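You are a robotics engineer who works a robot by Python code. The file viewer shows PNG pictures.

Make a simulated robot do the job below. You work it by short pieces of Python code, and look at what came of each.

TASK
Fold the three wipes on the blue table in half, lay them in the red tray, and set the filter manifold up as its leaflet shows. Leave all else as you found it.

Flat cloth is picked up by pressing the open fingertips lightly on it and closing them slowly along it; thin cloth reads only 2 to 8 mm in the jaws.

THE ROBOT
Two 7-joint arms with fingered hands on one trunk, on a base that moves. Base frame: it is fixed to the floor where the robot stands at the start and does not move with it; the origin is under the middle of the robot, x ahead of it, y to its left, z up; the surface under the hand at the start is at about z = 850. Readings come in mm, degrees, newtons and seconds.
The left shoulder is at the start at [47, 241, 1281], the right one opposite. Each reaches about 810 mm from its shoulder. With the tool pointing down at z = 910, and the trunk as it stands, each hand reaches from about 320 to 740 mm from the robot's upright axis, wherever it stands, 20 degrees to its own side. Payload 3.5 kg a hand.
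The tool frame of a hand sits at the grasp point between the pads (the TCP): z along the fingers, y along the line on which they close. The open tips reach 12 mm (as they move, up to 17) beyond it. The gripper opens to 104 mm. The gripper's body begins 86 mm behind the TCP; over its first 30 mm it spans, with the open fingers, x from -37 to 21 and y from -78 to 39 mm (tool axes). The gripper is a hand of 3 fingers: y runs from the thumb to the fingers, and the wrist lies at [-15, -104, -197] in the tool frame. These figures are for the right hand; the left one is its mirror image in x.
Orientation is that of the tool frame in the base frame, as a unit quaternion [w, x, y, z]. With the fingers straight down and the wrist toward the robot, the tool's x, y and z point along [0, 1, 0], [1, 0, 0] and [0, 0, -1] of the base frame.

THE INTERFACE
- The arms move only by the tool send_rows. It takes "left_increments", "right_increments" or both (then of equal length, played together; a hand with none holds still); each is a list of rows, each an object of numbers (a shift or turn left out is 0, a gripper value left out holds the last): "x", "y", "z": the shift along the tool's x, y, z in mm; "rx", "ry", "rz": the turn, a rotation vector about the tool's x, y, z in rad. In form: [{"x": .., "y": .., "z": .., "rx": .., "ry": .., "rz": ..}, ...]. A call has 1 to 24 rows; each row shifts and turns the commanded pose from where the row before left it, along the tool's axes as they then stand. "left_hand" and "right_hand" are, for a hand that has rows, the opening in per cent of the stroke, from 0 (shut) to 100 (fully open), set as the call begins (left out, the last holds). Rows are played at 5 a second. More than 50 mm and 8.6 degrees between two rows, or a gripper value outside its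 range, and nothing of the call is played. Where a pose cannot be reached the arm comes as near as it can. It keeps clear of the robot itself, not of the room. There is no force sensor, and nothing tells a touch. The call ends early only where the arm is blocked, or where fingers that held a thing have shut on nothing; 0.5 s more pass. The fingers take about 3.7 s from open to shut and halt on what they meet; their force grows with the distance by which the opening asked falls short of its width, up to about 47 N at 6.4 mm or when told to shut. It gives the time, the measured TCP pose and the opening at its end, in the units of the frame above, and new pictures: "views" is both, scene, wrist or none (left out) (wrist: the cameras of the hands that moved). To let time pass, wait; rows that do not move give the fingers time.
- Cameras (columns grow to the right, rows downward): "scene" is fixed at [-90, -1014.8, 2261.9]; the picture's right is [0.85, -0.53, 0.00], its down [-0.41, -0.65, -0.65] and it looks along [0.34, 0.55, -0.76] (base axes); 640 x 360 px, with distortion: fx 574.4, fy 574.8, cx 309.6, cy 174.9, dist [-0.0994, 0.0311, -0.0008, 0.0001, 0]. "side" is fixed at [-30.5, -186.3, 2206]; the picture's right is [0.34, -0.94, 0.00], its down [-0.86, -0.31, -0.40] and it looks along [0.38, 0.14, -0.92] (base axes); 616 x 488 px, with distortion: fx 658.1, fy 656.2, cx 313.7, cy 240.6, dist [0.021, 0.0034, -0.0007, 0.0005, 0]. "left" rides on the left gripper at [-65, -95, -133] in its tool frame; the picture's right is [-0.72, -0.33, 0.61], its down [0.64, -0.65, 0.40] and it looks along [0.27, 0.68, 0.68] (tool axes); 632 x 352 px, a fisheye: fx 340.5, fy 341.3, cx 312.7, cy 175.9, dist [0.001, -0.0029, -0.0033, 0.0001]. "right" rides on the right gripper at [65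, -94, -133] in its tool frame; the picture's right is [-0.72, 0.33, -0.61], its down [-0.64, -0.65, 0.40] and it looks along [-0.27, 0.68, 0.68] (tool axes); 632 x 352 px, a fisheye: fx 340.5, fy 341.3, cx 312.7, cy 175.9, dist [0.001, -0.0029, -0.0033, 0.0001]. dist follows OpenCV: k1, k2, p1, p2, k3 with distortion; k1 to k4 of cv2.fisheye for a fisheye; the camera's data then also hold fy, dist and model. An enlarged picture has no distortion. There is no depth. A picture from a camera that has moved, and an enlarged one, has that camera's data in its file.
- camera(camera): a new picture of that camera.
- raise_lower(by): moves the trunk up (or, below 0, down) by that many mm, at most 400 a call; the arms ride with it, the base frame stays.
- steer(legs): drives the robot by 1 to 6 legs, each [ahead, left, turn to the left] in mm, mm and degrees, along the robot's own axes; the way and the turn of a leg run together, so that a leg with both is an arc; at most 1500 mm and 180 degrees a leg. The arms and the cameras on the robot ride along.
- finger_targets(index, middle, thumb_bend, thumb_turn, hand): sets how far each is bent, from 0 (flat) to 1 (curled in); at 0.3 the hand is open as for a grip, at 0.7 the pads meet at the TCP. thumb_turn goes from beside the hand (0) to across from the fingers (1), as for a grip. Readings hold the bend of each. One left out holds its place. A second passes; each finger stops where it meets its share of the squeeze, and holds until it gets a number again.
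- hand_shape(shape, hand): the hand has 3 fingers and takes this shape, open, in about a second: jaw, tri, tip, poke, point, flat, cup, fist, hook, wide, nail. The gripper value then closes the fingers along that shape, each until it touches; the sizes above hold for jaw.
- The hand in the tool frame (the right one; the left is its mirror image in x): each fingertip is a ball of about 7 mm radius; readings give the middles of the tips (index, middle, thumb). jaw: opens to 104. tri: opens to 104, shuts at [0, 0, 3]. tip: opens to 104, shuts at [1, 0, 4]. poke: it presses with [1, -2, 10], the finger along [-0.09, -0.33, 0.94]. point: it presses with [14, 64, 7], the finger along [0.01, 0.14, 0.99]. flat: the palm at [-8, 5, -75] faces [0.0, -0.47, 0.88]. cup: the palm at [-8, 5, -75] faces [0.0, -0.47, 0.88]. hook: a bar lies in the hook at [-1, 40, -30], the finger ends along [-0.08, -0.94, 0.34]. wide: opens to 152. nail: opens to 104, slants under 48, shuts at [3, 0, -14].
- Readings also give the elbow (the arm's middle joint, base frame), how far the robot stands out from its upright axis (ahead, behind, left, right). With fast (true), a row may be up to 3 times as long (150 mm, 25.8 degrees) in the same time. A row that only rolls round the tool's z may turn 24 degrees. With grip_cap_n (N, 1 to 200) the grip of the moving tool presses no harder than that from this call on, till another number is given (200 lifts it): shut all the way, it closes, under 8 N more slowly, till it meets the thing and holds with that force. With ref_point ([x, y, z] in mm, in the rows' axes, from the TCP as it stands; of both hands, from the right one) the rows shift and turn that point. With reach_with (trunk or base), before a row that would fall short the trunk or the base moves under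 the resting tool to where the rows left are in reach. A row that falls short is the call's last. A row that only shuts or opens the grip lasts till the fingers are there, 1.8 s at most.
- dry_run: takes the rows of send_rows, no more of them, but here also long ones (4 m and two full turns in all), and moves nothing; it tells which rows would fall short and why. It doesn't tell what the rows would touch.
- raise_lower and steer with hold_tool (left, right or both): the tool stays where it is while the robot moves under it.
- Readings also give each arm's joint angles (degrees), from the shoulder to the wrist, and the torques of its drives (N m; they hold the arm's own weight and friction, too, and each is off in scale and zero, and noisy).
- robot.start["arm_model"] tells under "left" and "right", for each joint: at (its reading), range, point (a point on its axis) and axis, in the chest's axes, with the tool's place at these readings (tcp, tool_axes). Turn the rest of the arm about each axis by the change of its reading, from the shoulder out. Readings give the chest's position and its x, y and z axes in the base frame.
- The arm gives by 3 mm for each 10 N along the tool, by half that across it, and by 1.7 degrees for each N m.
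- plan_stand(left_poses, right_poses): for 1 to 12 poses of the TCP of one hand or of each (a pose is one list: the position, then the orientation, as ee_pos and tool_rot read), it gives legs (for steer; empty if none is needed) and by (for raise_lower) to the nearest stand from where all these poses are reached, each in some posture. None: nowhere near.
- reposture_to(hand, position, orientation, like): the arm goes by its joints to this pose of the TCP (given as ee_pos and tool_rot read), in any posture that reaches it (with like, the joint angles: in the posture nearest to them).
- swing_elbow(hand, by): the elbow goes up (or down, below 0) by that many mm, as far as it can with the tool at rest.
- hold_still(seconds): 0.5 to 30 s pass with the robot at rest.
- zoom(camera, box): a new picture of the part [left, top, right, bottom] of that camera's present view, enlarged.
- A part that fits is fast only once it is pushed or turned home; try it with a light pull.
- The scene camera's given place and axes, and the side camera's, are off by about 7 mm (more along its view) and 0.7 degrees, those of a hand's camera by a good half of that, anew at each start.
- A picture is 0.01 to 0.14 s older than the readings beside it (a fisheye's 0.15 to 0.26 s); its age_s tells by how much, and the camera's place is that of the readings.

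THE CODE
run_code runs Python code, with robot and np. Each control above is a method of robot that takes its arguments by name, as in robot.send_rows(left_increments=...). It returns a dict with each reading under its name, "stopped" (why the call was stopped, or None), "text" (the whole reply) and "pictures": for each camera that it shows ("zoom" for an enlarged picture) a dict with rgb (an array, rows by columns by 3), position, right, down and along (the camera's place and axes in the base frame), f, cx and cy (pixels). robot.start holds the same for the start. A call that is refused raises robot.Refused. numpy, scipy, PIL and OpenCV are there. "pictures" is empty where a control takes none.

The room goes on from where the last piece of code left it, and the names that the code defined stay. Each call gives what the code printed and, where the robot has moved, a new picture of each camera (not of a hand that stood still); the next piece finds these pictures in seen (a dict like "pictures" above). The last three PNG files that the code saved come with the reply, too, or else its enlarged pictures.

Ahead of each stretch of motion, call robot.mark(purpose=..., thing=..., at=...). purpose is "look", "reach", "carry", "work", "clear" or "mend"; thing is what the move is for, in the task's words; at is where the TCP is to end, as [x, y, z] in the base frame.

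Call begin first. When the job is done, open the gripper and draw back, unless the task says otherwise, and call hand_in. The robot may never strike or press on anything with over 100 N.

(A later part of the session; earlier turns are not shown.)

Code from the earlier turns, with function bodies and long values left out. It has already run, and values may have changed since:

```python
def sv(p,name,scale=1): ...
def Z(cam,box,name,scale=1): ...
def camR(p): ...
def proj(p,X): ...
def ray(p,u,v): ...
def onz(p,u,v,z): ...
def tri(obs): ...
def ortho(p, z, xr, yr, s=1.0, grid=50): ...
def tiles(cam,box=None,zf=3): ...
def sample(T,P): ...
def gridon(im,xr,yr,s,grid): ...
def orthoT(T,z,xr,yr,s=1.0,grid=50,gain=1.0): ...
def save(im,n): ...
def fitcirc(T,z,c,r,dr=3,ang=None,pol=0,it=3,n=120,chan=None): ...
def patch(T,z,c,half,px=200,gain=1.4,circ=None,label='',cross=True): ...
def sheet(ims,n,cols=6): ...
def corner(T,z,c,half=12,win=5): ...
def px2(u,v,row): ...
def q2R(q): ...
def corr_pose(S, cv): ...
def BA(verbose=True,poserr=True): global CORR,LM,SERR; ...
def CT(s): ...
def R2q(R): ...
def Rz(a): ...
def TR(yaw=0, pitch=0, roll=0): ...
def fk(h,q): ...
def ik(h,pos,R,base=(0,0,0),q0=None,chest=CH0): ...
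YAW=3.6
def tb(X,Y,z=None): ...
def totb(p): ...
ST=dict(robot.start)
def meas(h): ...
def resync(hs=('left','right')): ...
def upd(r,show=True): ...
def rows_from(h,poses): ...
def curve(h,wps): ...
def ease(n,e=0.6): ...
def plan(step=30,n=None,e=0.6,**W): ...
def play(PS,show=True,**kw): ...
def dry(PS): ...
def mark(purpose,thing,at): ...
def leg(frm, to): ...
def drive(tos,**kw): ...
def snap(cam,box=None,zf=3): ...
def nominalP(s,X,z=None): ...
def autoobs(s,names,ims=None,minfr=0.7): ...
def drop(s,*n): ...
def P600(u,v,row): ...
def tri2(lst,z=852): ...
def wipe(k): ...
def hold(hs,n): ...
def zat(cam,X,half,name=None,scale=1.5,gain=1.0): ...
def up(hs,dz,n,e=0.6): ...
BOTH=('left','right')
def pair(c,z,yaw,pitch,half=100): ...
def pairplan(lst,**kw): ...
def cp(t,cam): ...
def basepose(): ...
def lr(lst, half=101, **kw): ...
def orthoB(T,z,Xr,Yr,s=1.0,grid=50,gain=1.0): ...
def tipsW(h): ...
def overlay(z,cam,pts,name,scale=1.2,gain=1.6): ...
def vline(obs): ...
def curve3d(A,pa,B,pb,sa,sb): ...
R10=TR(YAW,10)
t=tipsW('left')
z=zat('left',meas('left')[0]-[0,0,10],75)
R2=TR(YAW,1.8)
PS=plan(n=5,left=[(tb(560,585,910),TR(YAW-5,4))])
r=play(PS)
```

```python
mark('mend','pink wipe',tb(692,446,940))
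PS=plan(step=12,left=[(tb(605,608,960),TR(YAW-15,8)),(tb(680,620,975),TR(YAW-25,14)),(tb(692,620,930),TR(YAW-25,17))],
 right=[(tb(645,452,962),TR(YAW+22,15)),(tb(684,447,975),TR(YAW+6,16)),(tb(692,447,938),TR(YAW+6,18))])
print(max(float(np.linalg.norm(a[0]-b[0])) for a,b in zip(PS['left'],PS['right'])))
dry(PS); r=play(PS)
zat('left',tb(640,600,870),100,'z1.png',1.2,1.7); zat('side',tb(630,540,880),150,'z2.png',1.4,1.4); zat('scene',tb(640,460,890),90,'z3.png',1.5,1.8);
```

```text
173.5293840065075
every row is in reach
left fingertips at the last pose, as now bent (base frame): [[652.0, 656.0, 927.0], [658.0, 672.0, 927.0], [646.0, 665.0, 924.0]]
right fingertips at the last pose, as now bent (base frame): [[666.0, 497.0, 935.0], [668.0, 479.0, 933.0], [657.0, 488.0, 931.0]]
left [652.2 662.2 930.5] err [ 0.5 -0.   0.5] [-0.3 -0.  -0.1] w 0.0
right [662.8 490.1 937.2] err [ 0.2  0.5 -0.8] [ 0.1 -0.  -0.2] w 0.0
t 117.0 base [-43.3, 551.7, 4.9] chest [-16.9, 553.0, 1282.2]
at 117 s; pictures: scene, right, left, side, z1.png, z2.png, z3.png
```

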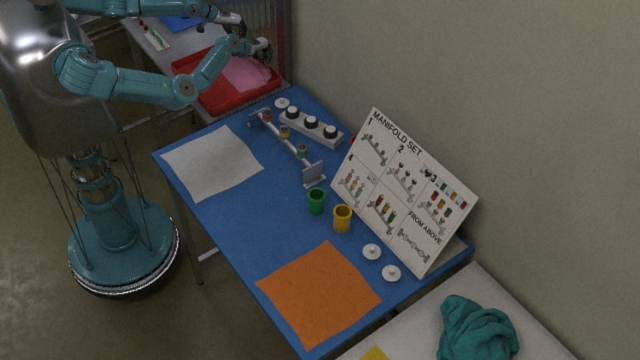

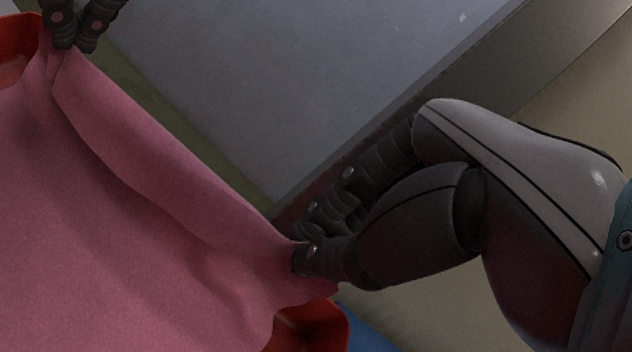

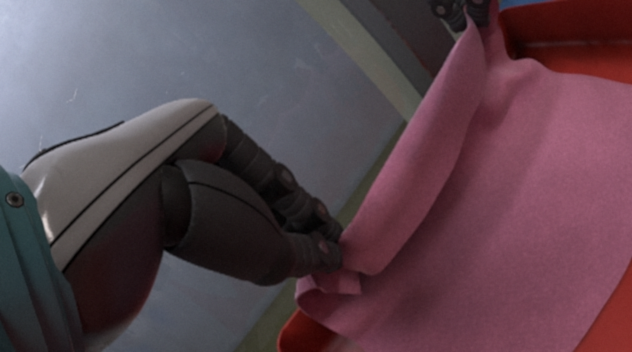

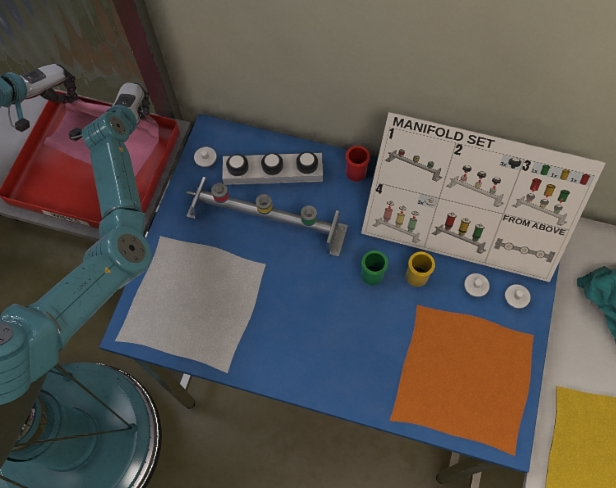

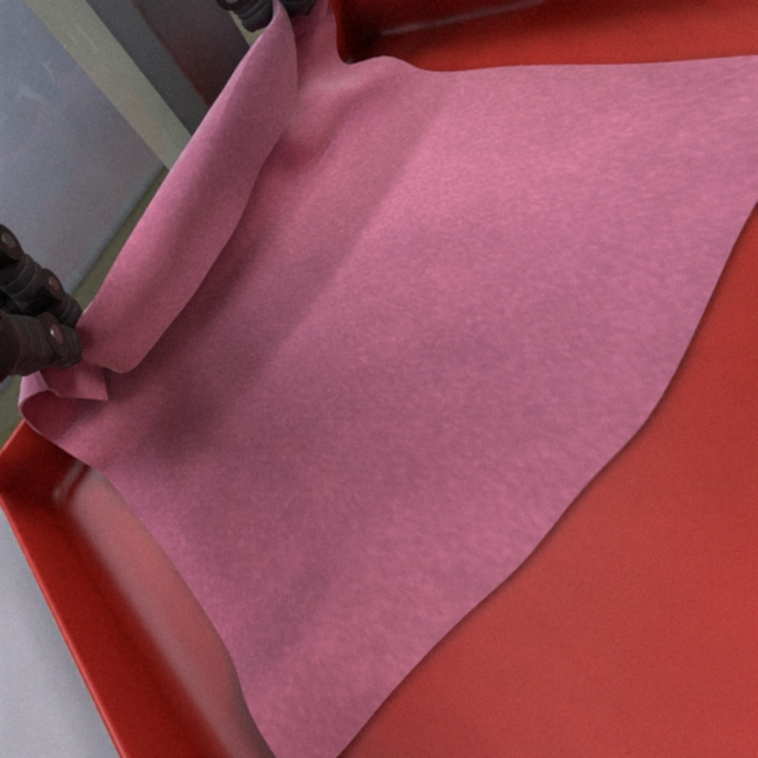

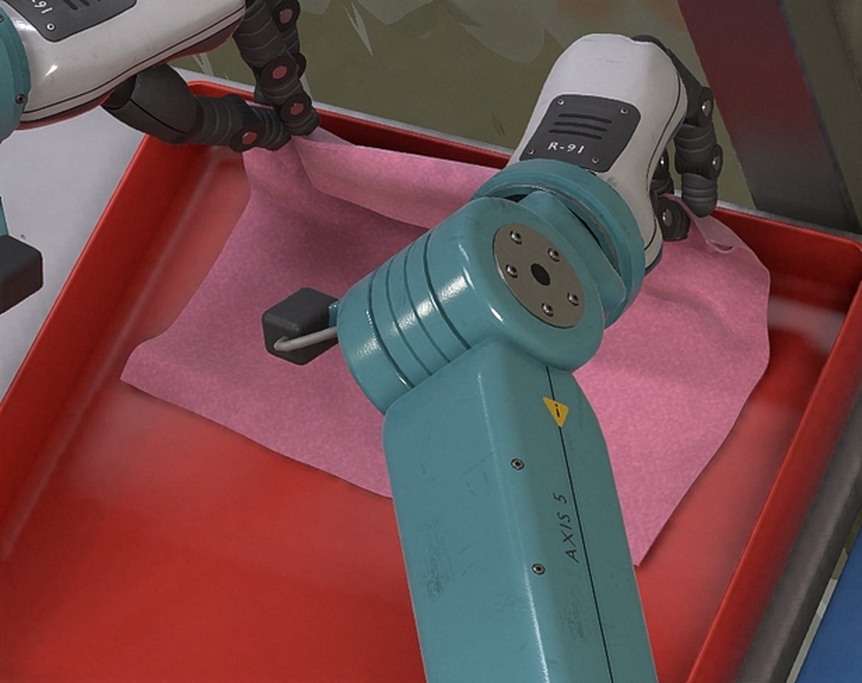

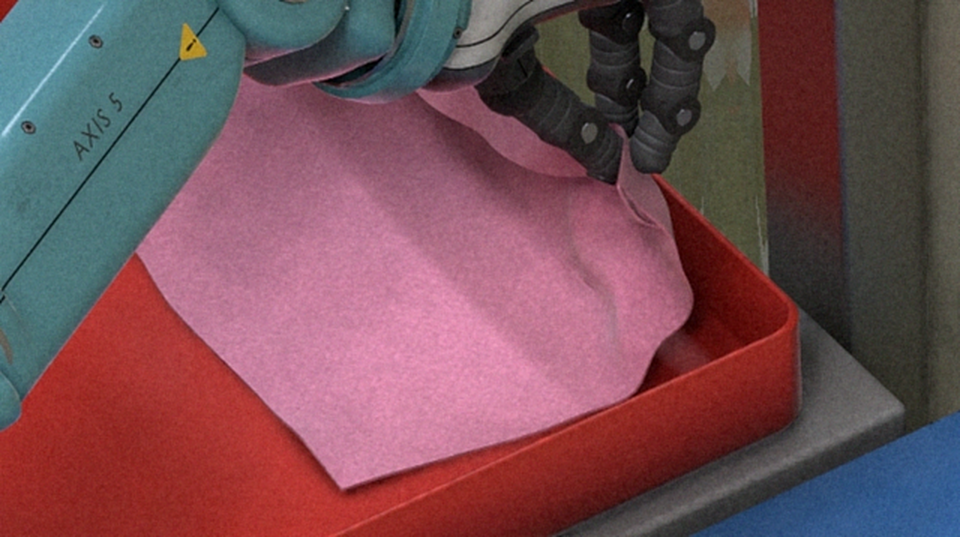

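```python
z=zat('side',tb(630,540,880),150); C=cp(z,'side')
for n,(u,v) in dict(botL=(120,379),botR=(637,566)).items(): print(n,np.round(totb(onz(C,u/1.4,v/1.4,857))))
PS=plan(step=9,left=[(tb(668,624,936),TR(YAW-25,8)),(tb(635,628,928),TR(YAW-25,-2)),(tb(608,630,908),TR(YAW-25,-10))],
 right=[(tb(668,450,946),TR(YAW+4,8)),(tb(628,454,936),TR(YAW+2,-2)),(tb(592,455,908),TR(YAW,-10))])
dry(PS); r=play(PS)
zl=zat('left',tb(590,600,870),90,'z1.png',1.2,1.7); zr=zat('right',tb(580,480,870),90,'z2.png',1.2,1.7); zs=zat('scene',tb(610,460,880),90,'z3.png',1.5,1.8);
```

```text
botL [592. 674.]
botR [569. 430.]
every row is in reach
left fingertips at the last pose, as now bent (base frame): [[565.0, 661.0, 904.0], [572.0, 677.0, 904.0], [560.0, 671.0, 906.0]]
right fingertips at the last pose, as now bent (base frame): [[564.0, 499.0, 903.0], [564.0, 480.0, 902.0], [554.0, 490.0, 905.0]]
left [567.4 667.4 908.7] err [0.2 0.5 0.7] [-0.1 -0.1  0.1] w 0.0
right [562.5 492.2 907.7] err [ 0.2  0.9 -0.3] [-0.2  0.2 -0.2] w 0.0
t 121.5 base [-43.3, 551.7, 4.9] chest [-17.1, 553.1, 1282.7]
at 121 s; pictures: scene, right, left, side, z1.png, z2.png, z3.png
```

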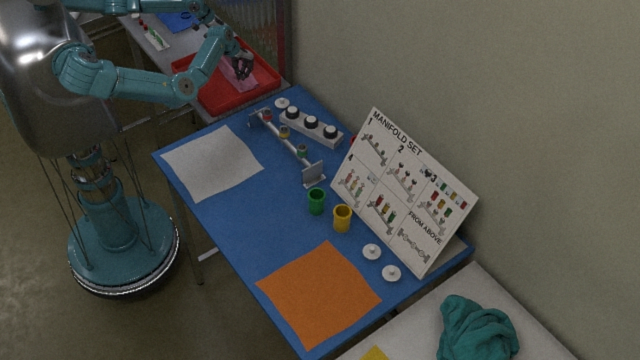

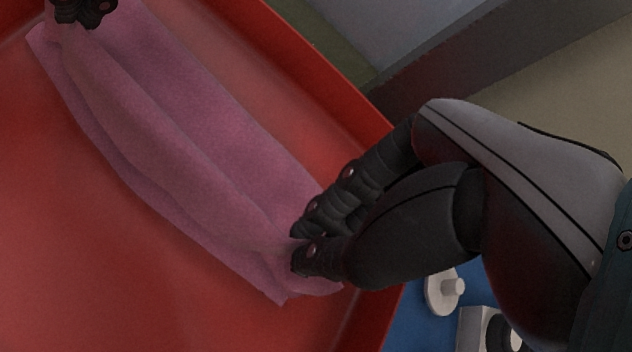

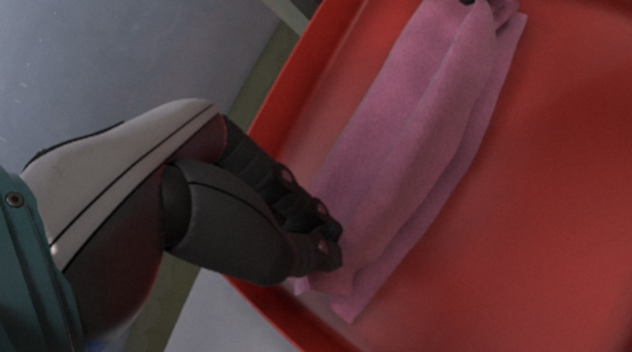

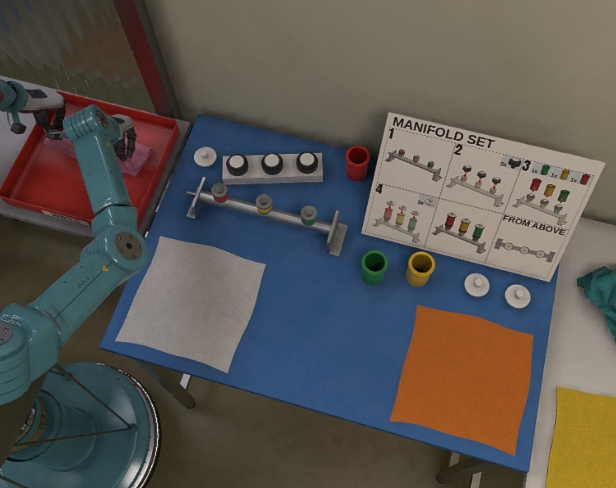

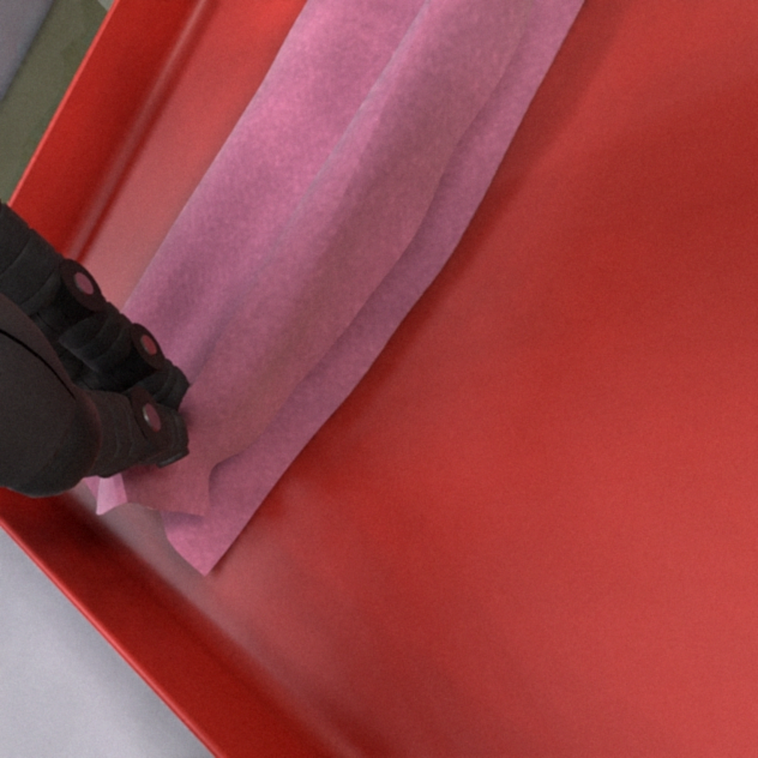

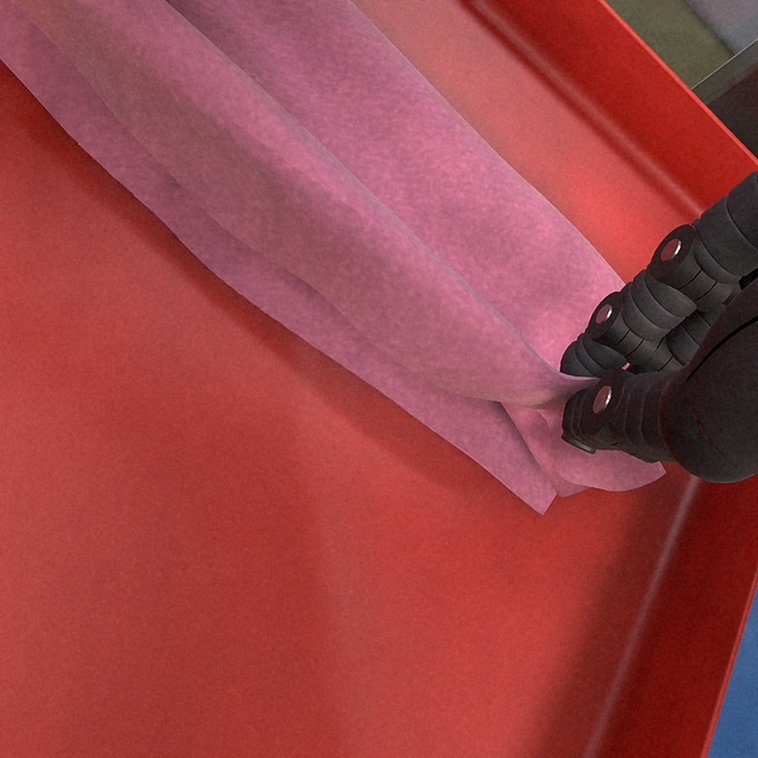

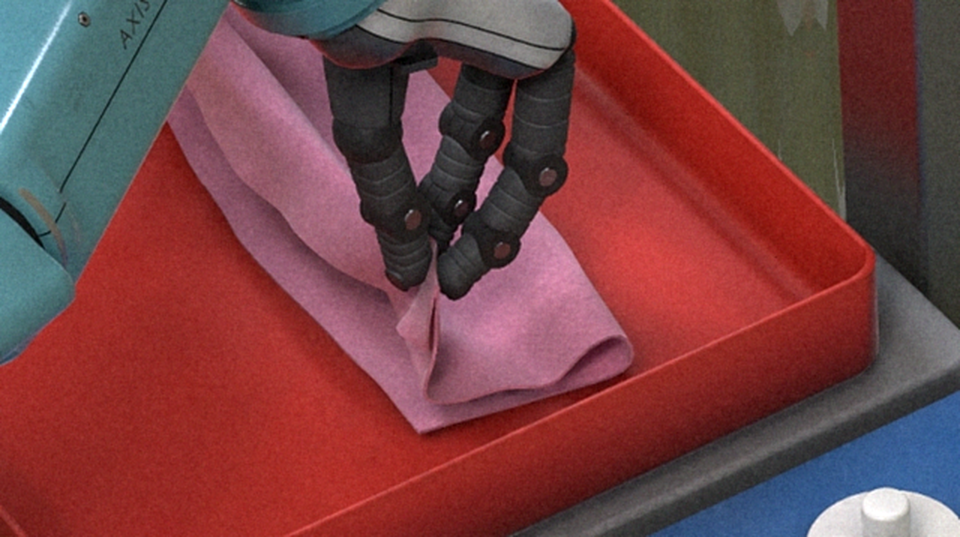

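```python
A=cp(zs,'scene'); B=cp(zr,'right'); Cc=cp(zl,'left')
X,res=tri([(A,420/1.5,432/1.5),(B,543/1.2,514/1.2)]); print('bottom R corner',totb(X),X[2],res)
print('fold R',totb(onz(A,632/1.5,355/1.5,863)),'bottom L',totb(onz(Cc,207/1.2,575/1.2,857)))
sR=snap('right',box=[0,0,400,352]); sL=snap('left',box=[250,0,632,352])
save(np.hstack([orthoB(CT(s),858,(520,730),(380,700),2.1,gain=1.5,grid=20) for s in (sR,sL)]),'o1.png')
zat('side',tb(620,540,880),140,'z2.png',1.4,1.4); zat('scene',tb(600,440,880),45,'z3.png',1.5,1.8);
```

```text
bottom R corner [569.9642802  428.44696005] 856.9788694310619 [np.float64(0.10134904876310585), np.float64(0.10134904876293653)]
fold R [644.60907569 414.37363812] bottom L [591.52045973 674.19497547]
at 121 s; pictures: o1.png, z2.png, z3.png
```

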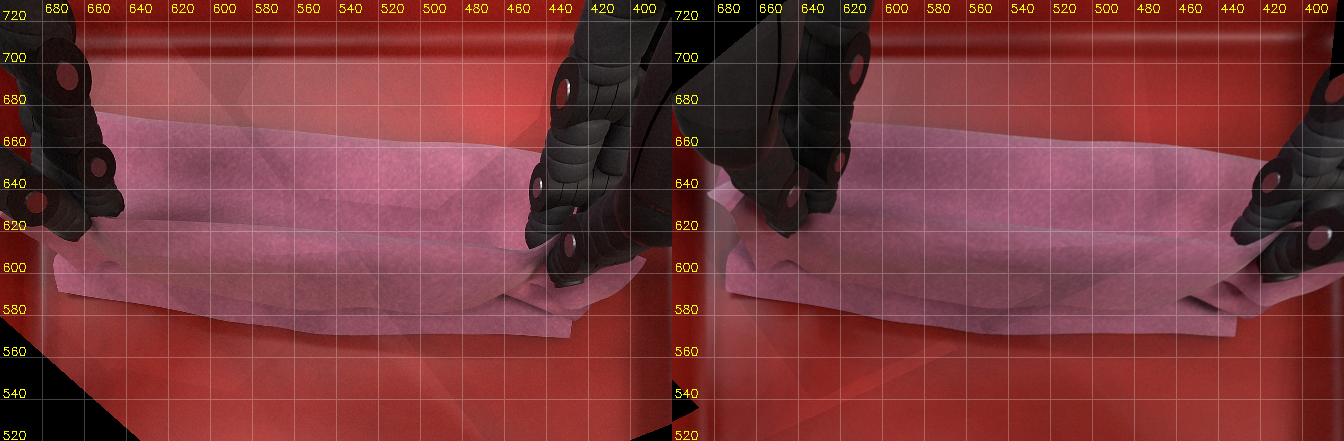

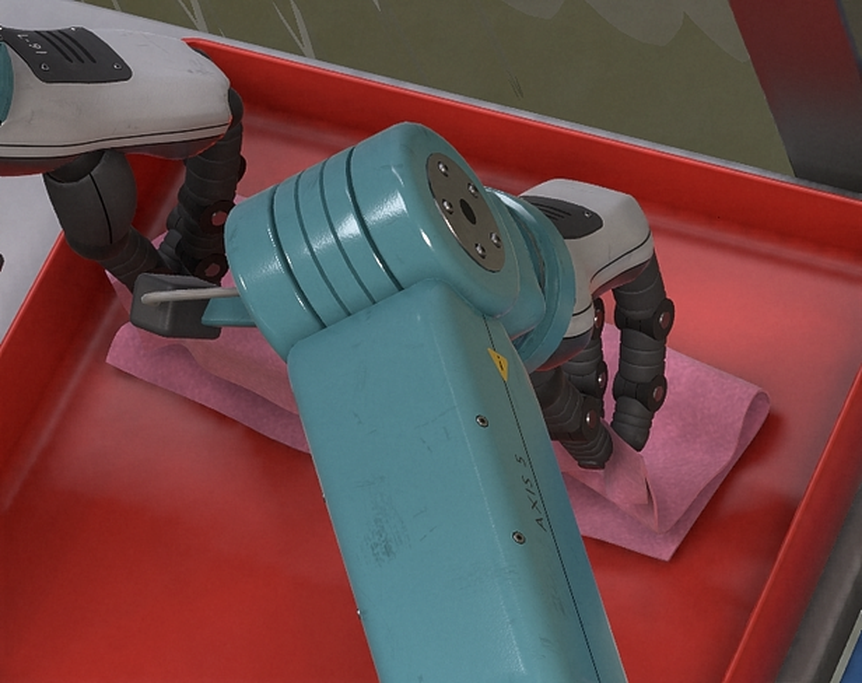

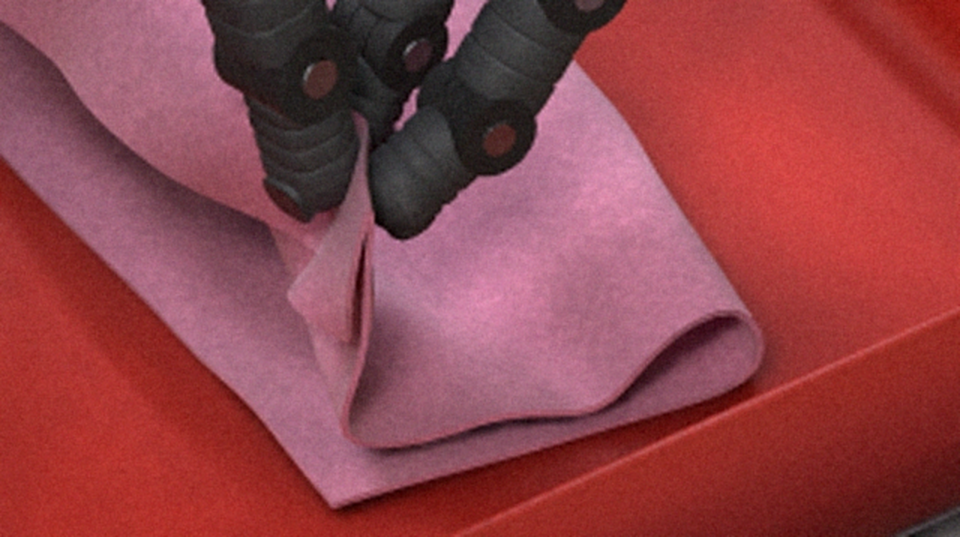

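```python
def lr2(lst,yl=622,yr=449,**kw):
    # items: X, z, pitch
    return plan(left=[(tb(a[0],yl,a[1]),TR(YAW-22,a[2])) for a in lst],right=[(tb(a[0],yr,a[1]),TR(YAW+3,a[2])) for a in lst],**kw)
mark('mend','pink wipe',tb(385,449,1040))
PS=lr2([(600,1000,5),(575,1095,16),(480,1115,22),(388,1110,24),(380,1040,18)],step=24)
dry(PS); r=play(PS)
zat('scene',tb(400,520,930),160,'z1.png',1.5,1.6);
```

```text
left hand would fall short: row 15 (row 15: joint 4 at its end (1 is at the shoulder); short by 13.0 mm and 0.0 degrees; another posture of the arm reaches the last pose; with reach_with the robot looks for a place from which the rows are in reach)
right hand would fall short: row 14, 15 (row 14: joint 4 at its end (1 is at the shoulder); short by 18.0 mm and 0.0 degrees; the last pose is in reach with the trunk moved by 50.0 mm; with reach_with the robot looks for a place from which the rows are in reach)
left fingertips at the last pose, as now bent (base frame): [[340.0, 639.0, 1037.0], [346.0, 655.0, 1037.0], [335.0, 648.0, 1034.0]]
right fingertips at the last pose, as now bent (base frame): [[355.0, 480.0, 1037.0], [356.0, 462.0, 1035.0], [345.0, 470.0, 1034.0]]
left [ 364.4  646.7 1112.6] err [24.2  2.1 72.6] [-1.9 -5.1 -0.1] w 0.0
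right [ 390.   475.  1112.7] err [38.9  3.  72.7] [ 0.4 -4.8  0.2] w 0.0
t 124.7 base [-43.3, 551.7, 4.9] chest [-16.8, 552.9, 1282.3]
at 126 s; pictures: scene, right, left, side, z1.png
```

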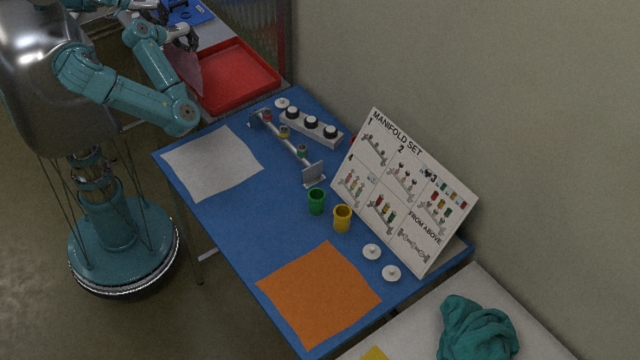

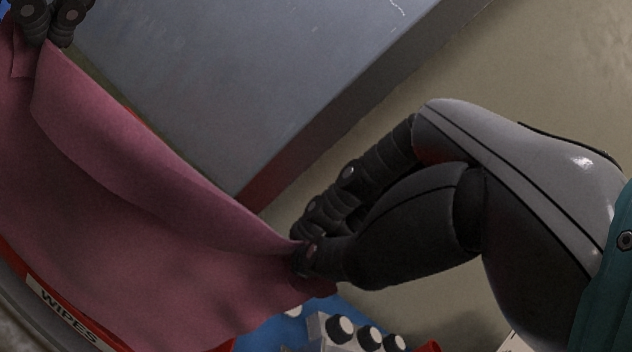

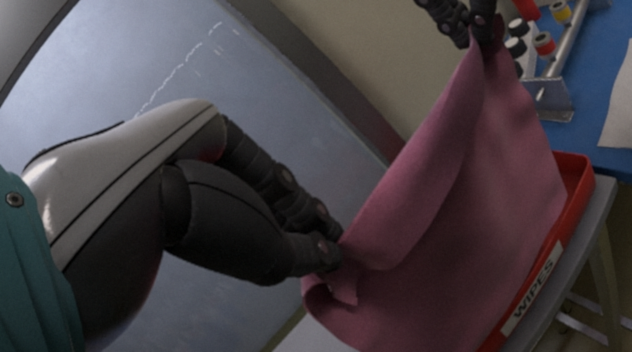

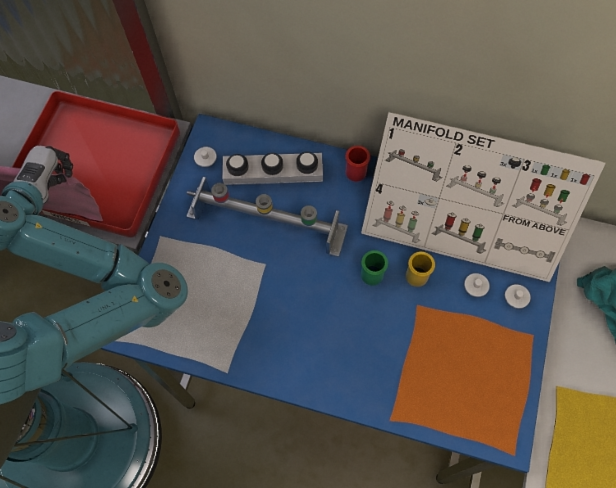

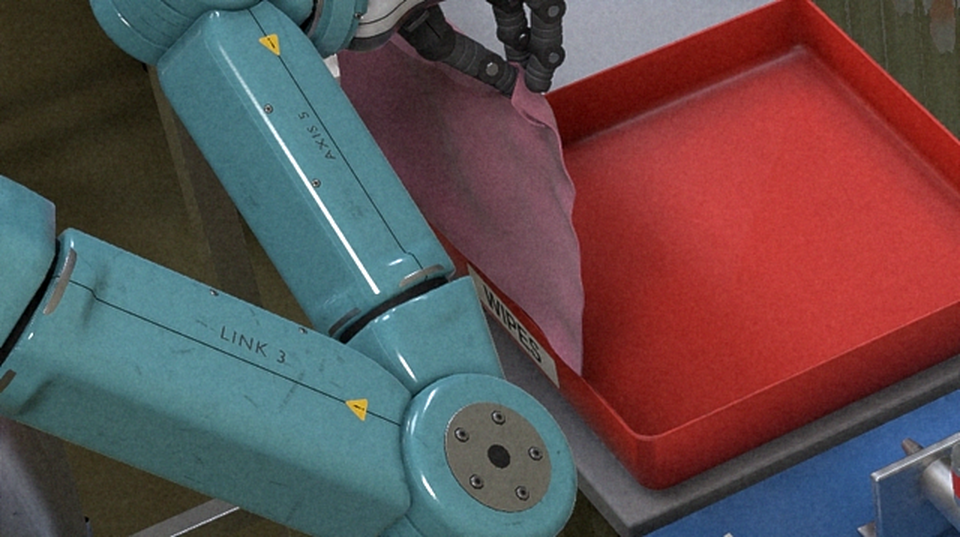

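```python
r=robot.dry_run(left_increments=[{}],right_increments=[{}]); print(r['text']); print([np.round(t) for h in BOTH for t in tipsW(h)])
print(ST['left_joint angles'],ST['right_joint angles'])
zl=zat('left',tb(425,540,895),150,'z1.png',1.2,1.7); zr=zat('right',tb(425,520,895),150,'z2.png',1.2,1.7); zs=zat('side',tb(430,470,900),90,'z3.png',1.4,1.5)
```

```text
every row is in reach
left fingertips at the last pose, as now bent (base frame): [[365.0, 640.0, 1109.0], [370.0, 656.0, 1109.0], [359.0, 649.0, 1106.0]]
right fingertips at the last pose, as now bent (base frame): [[394.0, 483.0, 1111.0], [395.0, 465.0, 1109.0], [385.0, 473.0, 1106.0]]
[array([ 365.,  640., 1109.]), array([ 370.,  657., 1110.]), array([ 360.,  650., 1105.]), array([ 393.,  482., 1110.]), array([ 396.,  465., 1109.]), array([ 384.,  474., 1106.])]
[50.6, 33.2, -54.2, 143.8, 17.8, -91.4, 53.2] [47.2, 27.0, -51.8, 143.9, 3.5, -111.0, 56.7]
at 128 s; pictures: scene, side, z1.png, z2.png, z3.png
```

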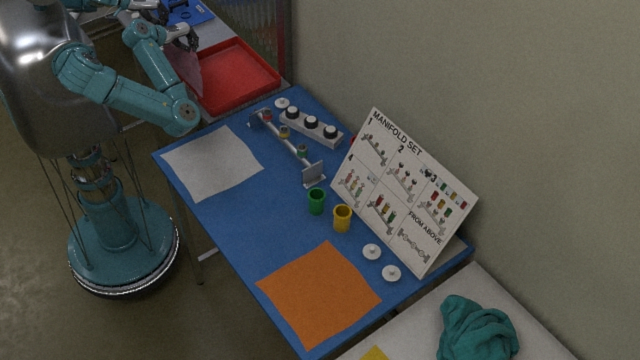

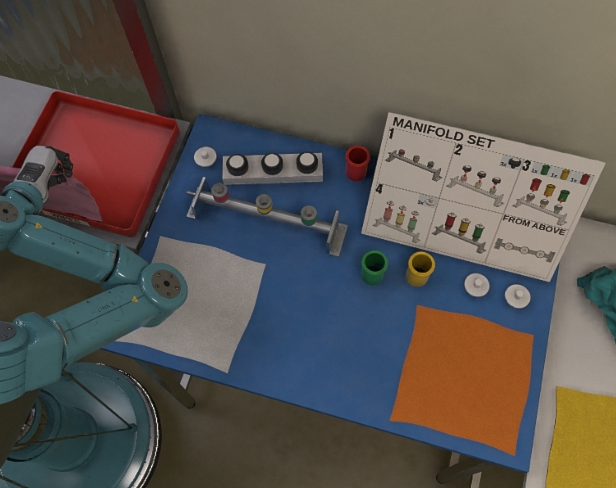

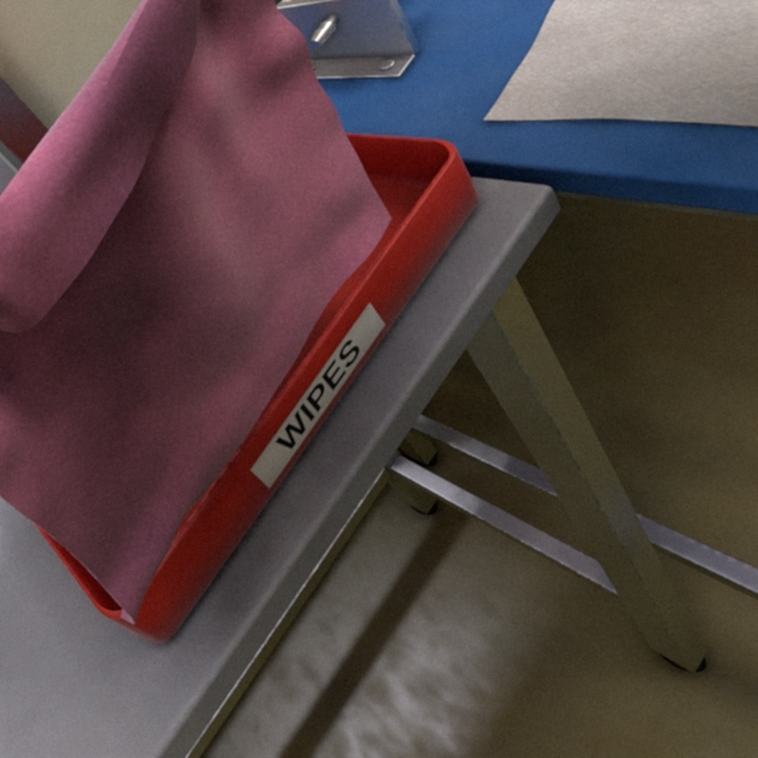

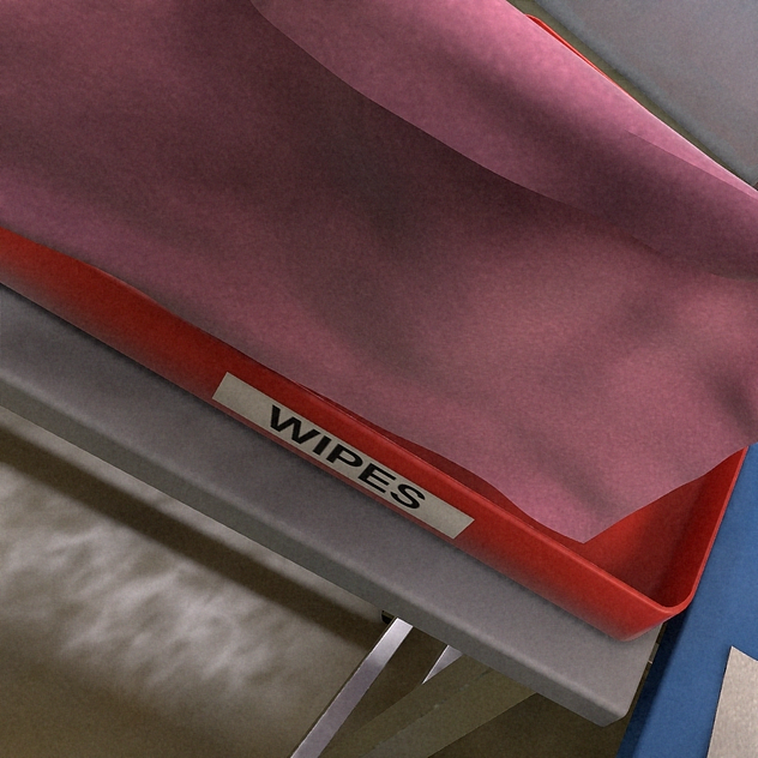

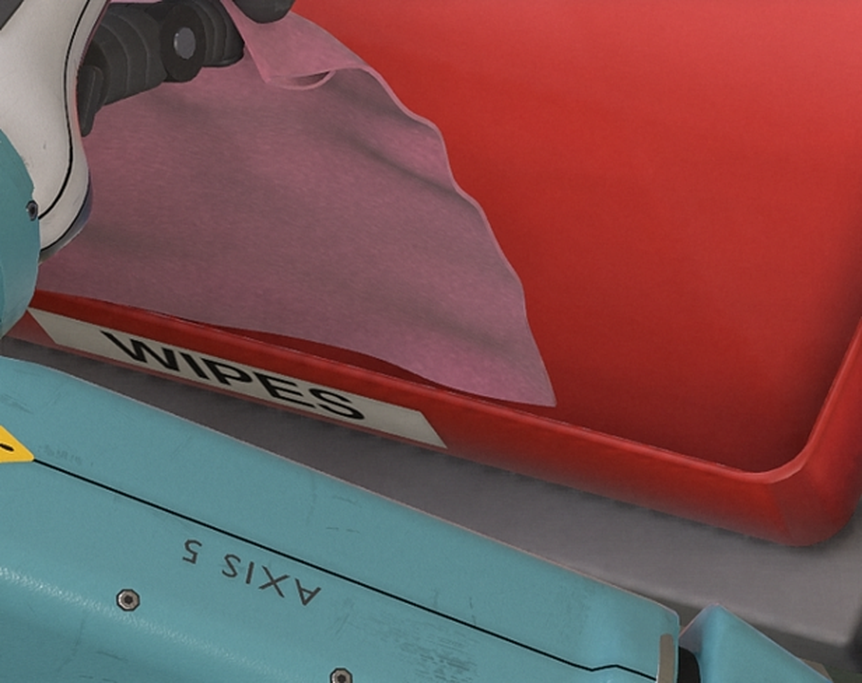

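```python
resync()
def ok(PS):
    r=dry(PS); return r['text'].startswith('every row')
def lr3(lst,yl=617,yr=444,**kw):
    # items: XR, zR, pitch, left X offset, left z offset
    return plan(left=[(tb(a[0]+a[3],yl,a[1]+a[4]),TR(YAW-22,a[2])) for a in lst],right=[(tb(a[0],yr,a[1]),TR(YAW+3,a[2])) for a in lst],**kw)
PS=lr3([(448,1090,22,-8,-12),(500,1062,20,-8,-12),(575,1002,18,-12,-9),(645,945,17,-16,-5),(690,908,17,-18,-3)],step=16)
if ok(PS): r=play(PS)
zl=zat('left',tb(590,570,870),130,'z1.png',1.2,1.7); zd=zat('side',tb(600,540,880),160,'z2.png',1.4,1.4); zs=zat('scene',tb(610,470,880),110,'z3.png',1.5,1.8);
```

```text
every row is in reach
left fingertips at the last pose, as now bent (base frame): [[632.0, 653.0, 902.0], [637.0, 669.0, 902.0], [626.0, 662.0, 899.0]]
right fingertips at the last pose, as now bent (base frame): [[665.0, 493.0, 906.0], [666.0, 475.0, 905.0], [655.0, 484.0, 903.0]]
left [632.4 658.9 906.2] err [0.5 0.9 1.2] [ 0.  -0.4 -0.2] w 0.0
right [661.7 486.3 909.7] err [ 0.9 -0.1  1.7] [ 0.4 -0.2 -0.2] w 0.0
t 133.4 base [-43.3, 551.7, 4.9] chest [-17.0, 553.0, 1282.2]
at 133 s; pictures: scene, right, left, side, z1.png, z2.png, z3.png
```

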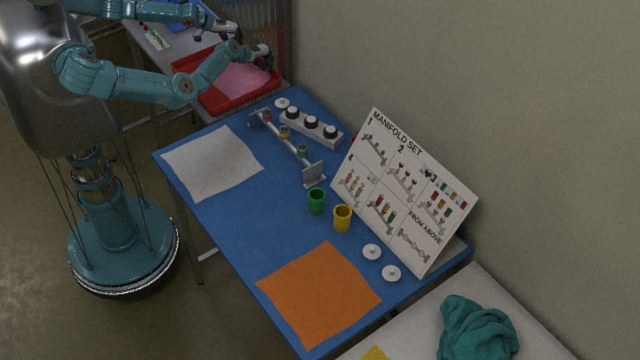

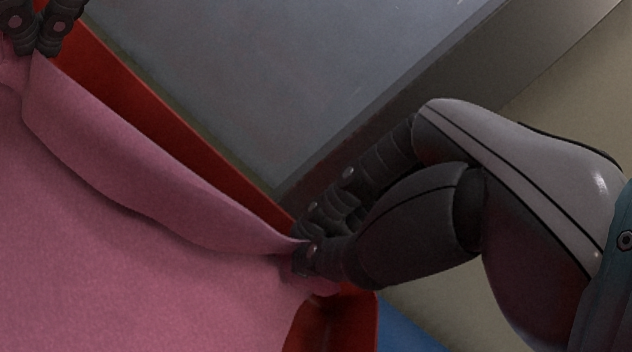

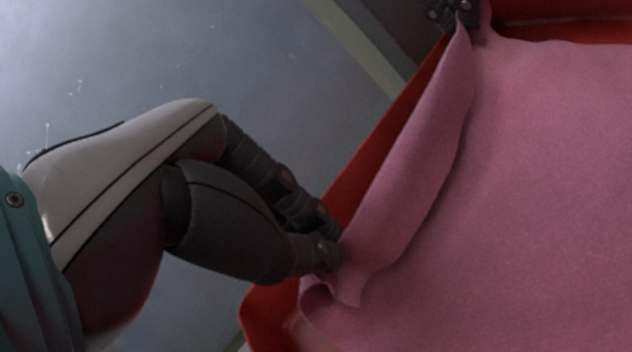

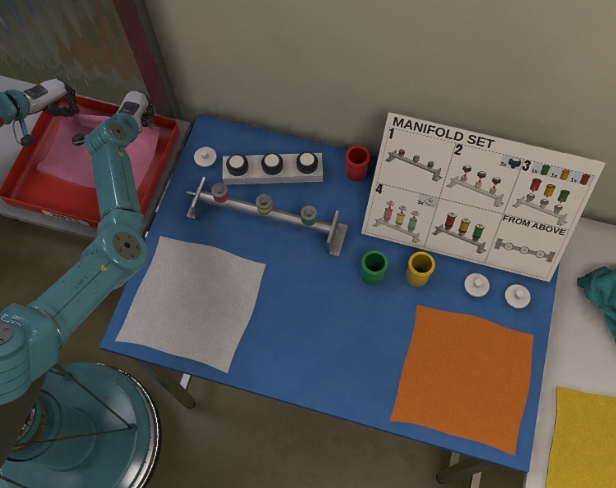

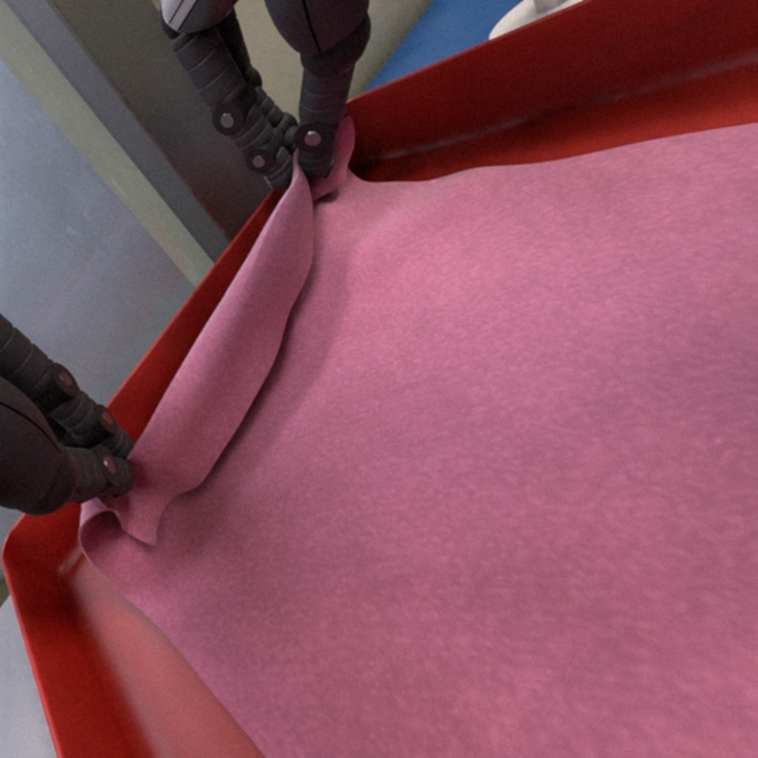

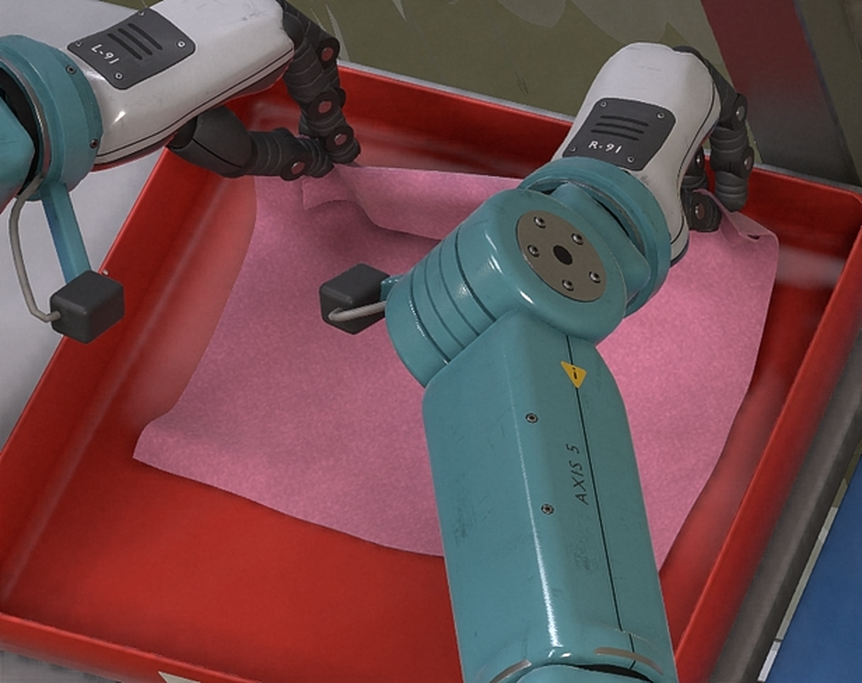

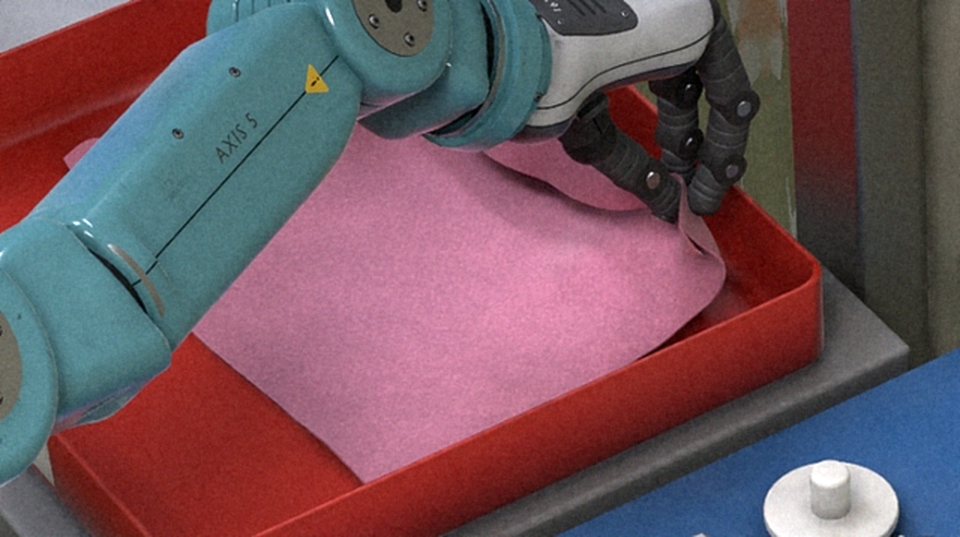

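```python
C=cp(zd,'side'); A=cp(zs,'scene')
for n,(u,v) in dict(botL=(133,457),mid=(300,520),mid2=(440,555),Lside=(240,260),Rside=(660,562),Rside2=(750,390)).items(): print(n,np.round(totb(onz(C,u/1.4,v/1.4,857))))
print('near edge at right',np.round(totb(onz(A,363/1.5,484/1.5,857))),np.round(totb(onz(A,195/1.5,333/1.5,857))))
for n,(u,v) in dict(topRcorner=(752,238),topLcorner=(305,207)).items(): print(n,[np.round(totb(onz(C,u/1.4,v/1.4,z))) for z in(875,890)])
zat('left',meas('right')[0]-[0,0,15],45,'z1.png',1.3,1.8); zat('right',meas('left')[0]-[0,0,15],55,'z2.png',1.3,1.9); zat('scene',meas('right')[0]-[0,10,15],35,'z3.png',1.5,1.8);
```

```text
botL [523. 659.]
mid [514. 574.]
mid2 [515. 508.]
Lside [630. 658.]
Rside [539. 414.]
Rside2 [631. 408.]
near edge at right [522. 411.] [512. 529.]
topRcorner [array([696., 429.]), array([688., 422.])]
topLcorner [array([656., 630.]), array([648., 621.])]
at 133 s; pictures: z1.png, z2.png, z3.png
```

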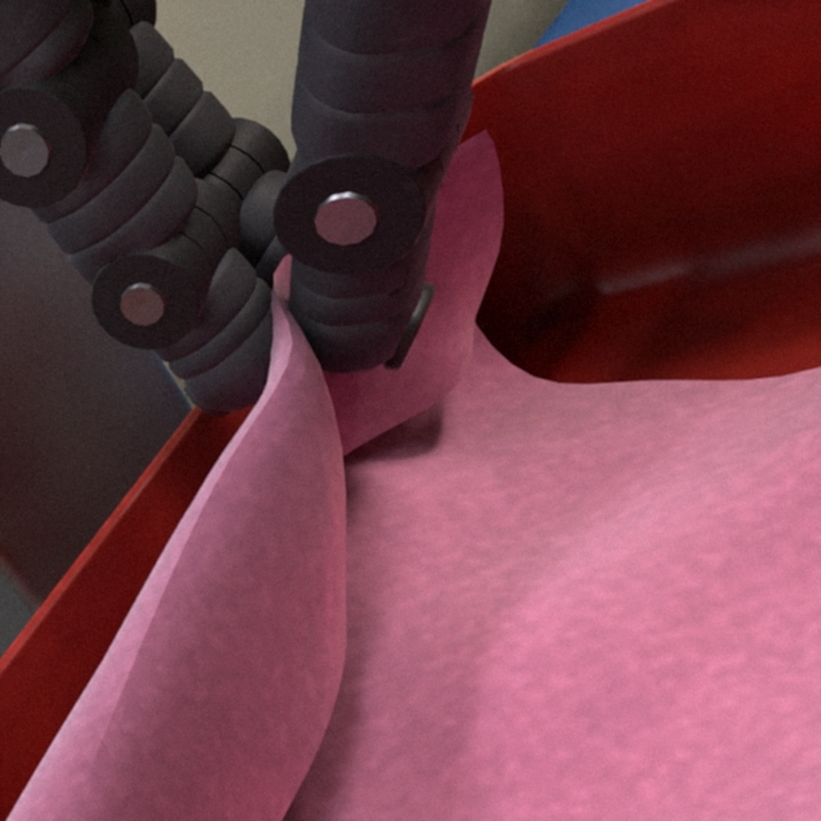

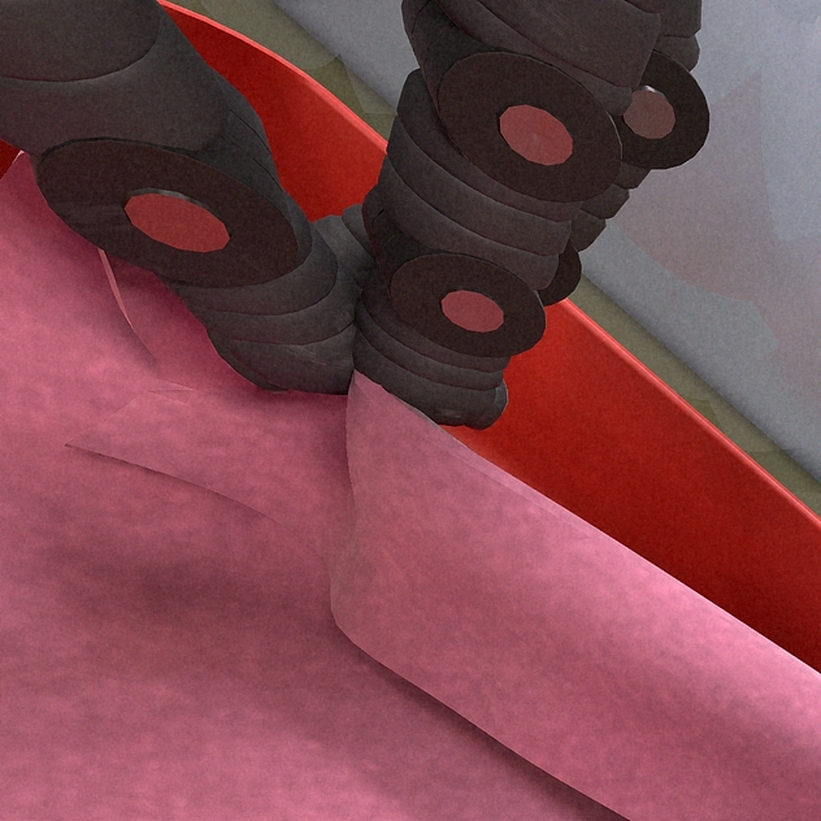

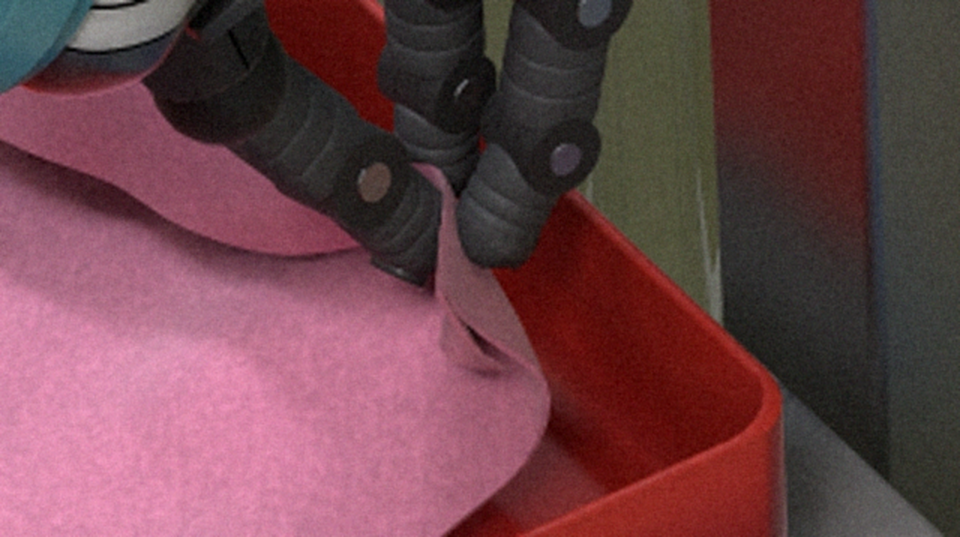

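```python
r=robot.steer(legs=[[45,0,0]],hold_tool='both'); upd(r); resync()
PS=plan(step=10,left=[(tb(650,617,908),TR(YAW-22,0)),(tb(625,617,906),TR(YAW-20,-20))],right=[(tb(655,444,909),TR(YAW+3,0)),(tb(618,444,906),TR(YAW+3,-20))])
if ok(PS): r=play(PS)
zl=zat('left',tb(590,600,870),90,'z1.png',1.2,1.7); zr=zat('right',tb(590,470,870),90,'z2.png',1.2,1.7); zs=zat('scene',tb(600,450,880),80,'z3.png',1.5,1.8);
```

```text
left [631.4 657.7 905.5] err [-0.5 -0.3  0.5] [ 0.3 -0.  -0.1] w 0.0
right [660.9 484.9 909. ] err [ 0.1 -1.5  1. ] [ 0.3 -0.3 -0.3] w 0.0
t 135.2 base [1.3, 553.9, 4.6] chest [26.9, 556.5, 1283.0]
every row is in reach
left fingertips at the last pose, as now bent (base frame): [[583.0, 649.0, 902.0], [588.0, 666.0, 902.0], [577.0, 658.0, 905.0]]
right fingertips at the last pose, as now bent (base frame): [[590.0, 489.0, 901.0], [591.0, 471.0, 900.0], [581.0, 480.0, 905.0]]
left [586.1 655.2 905.4] err [ 1.1  0.2 -0.6] [ 0.2 -0.2  0.1] w 0.0
right [589.6 482.5 906. ] err [0.7 0.6 0. ] [-0.   0.1 -0.1] w 0.0
t 140.0 base [1.5, 553.9, 4.6] chest [27.4, 556.7, 1283.0]
at 140 s; pictures: scene, right, left, side, z1.png, z2.png, z3.png
```

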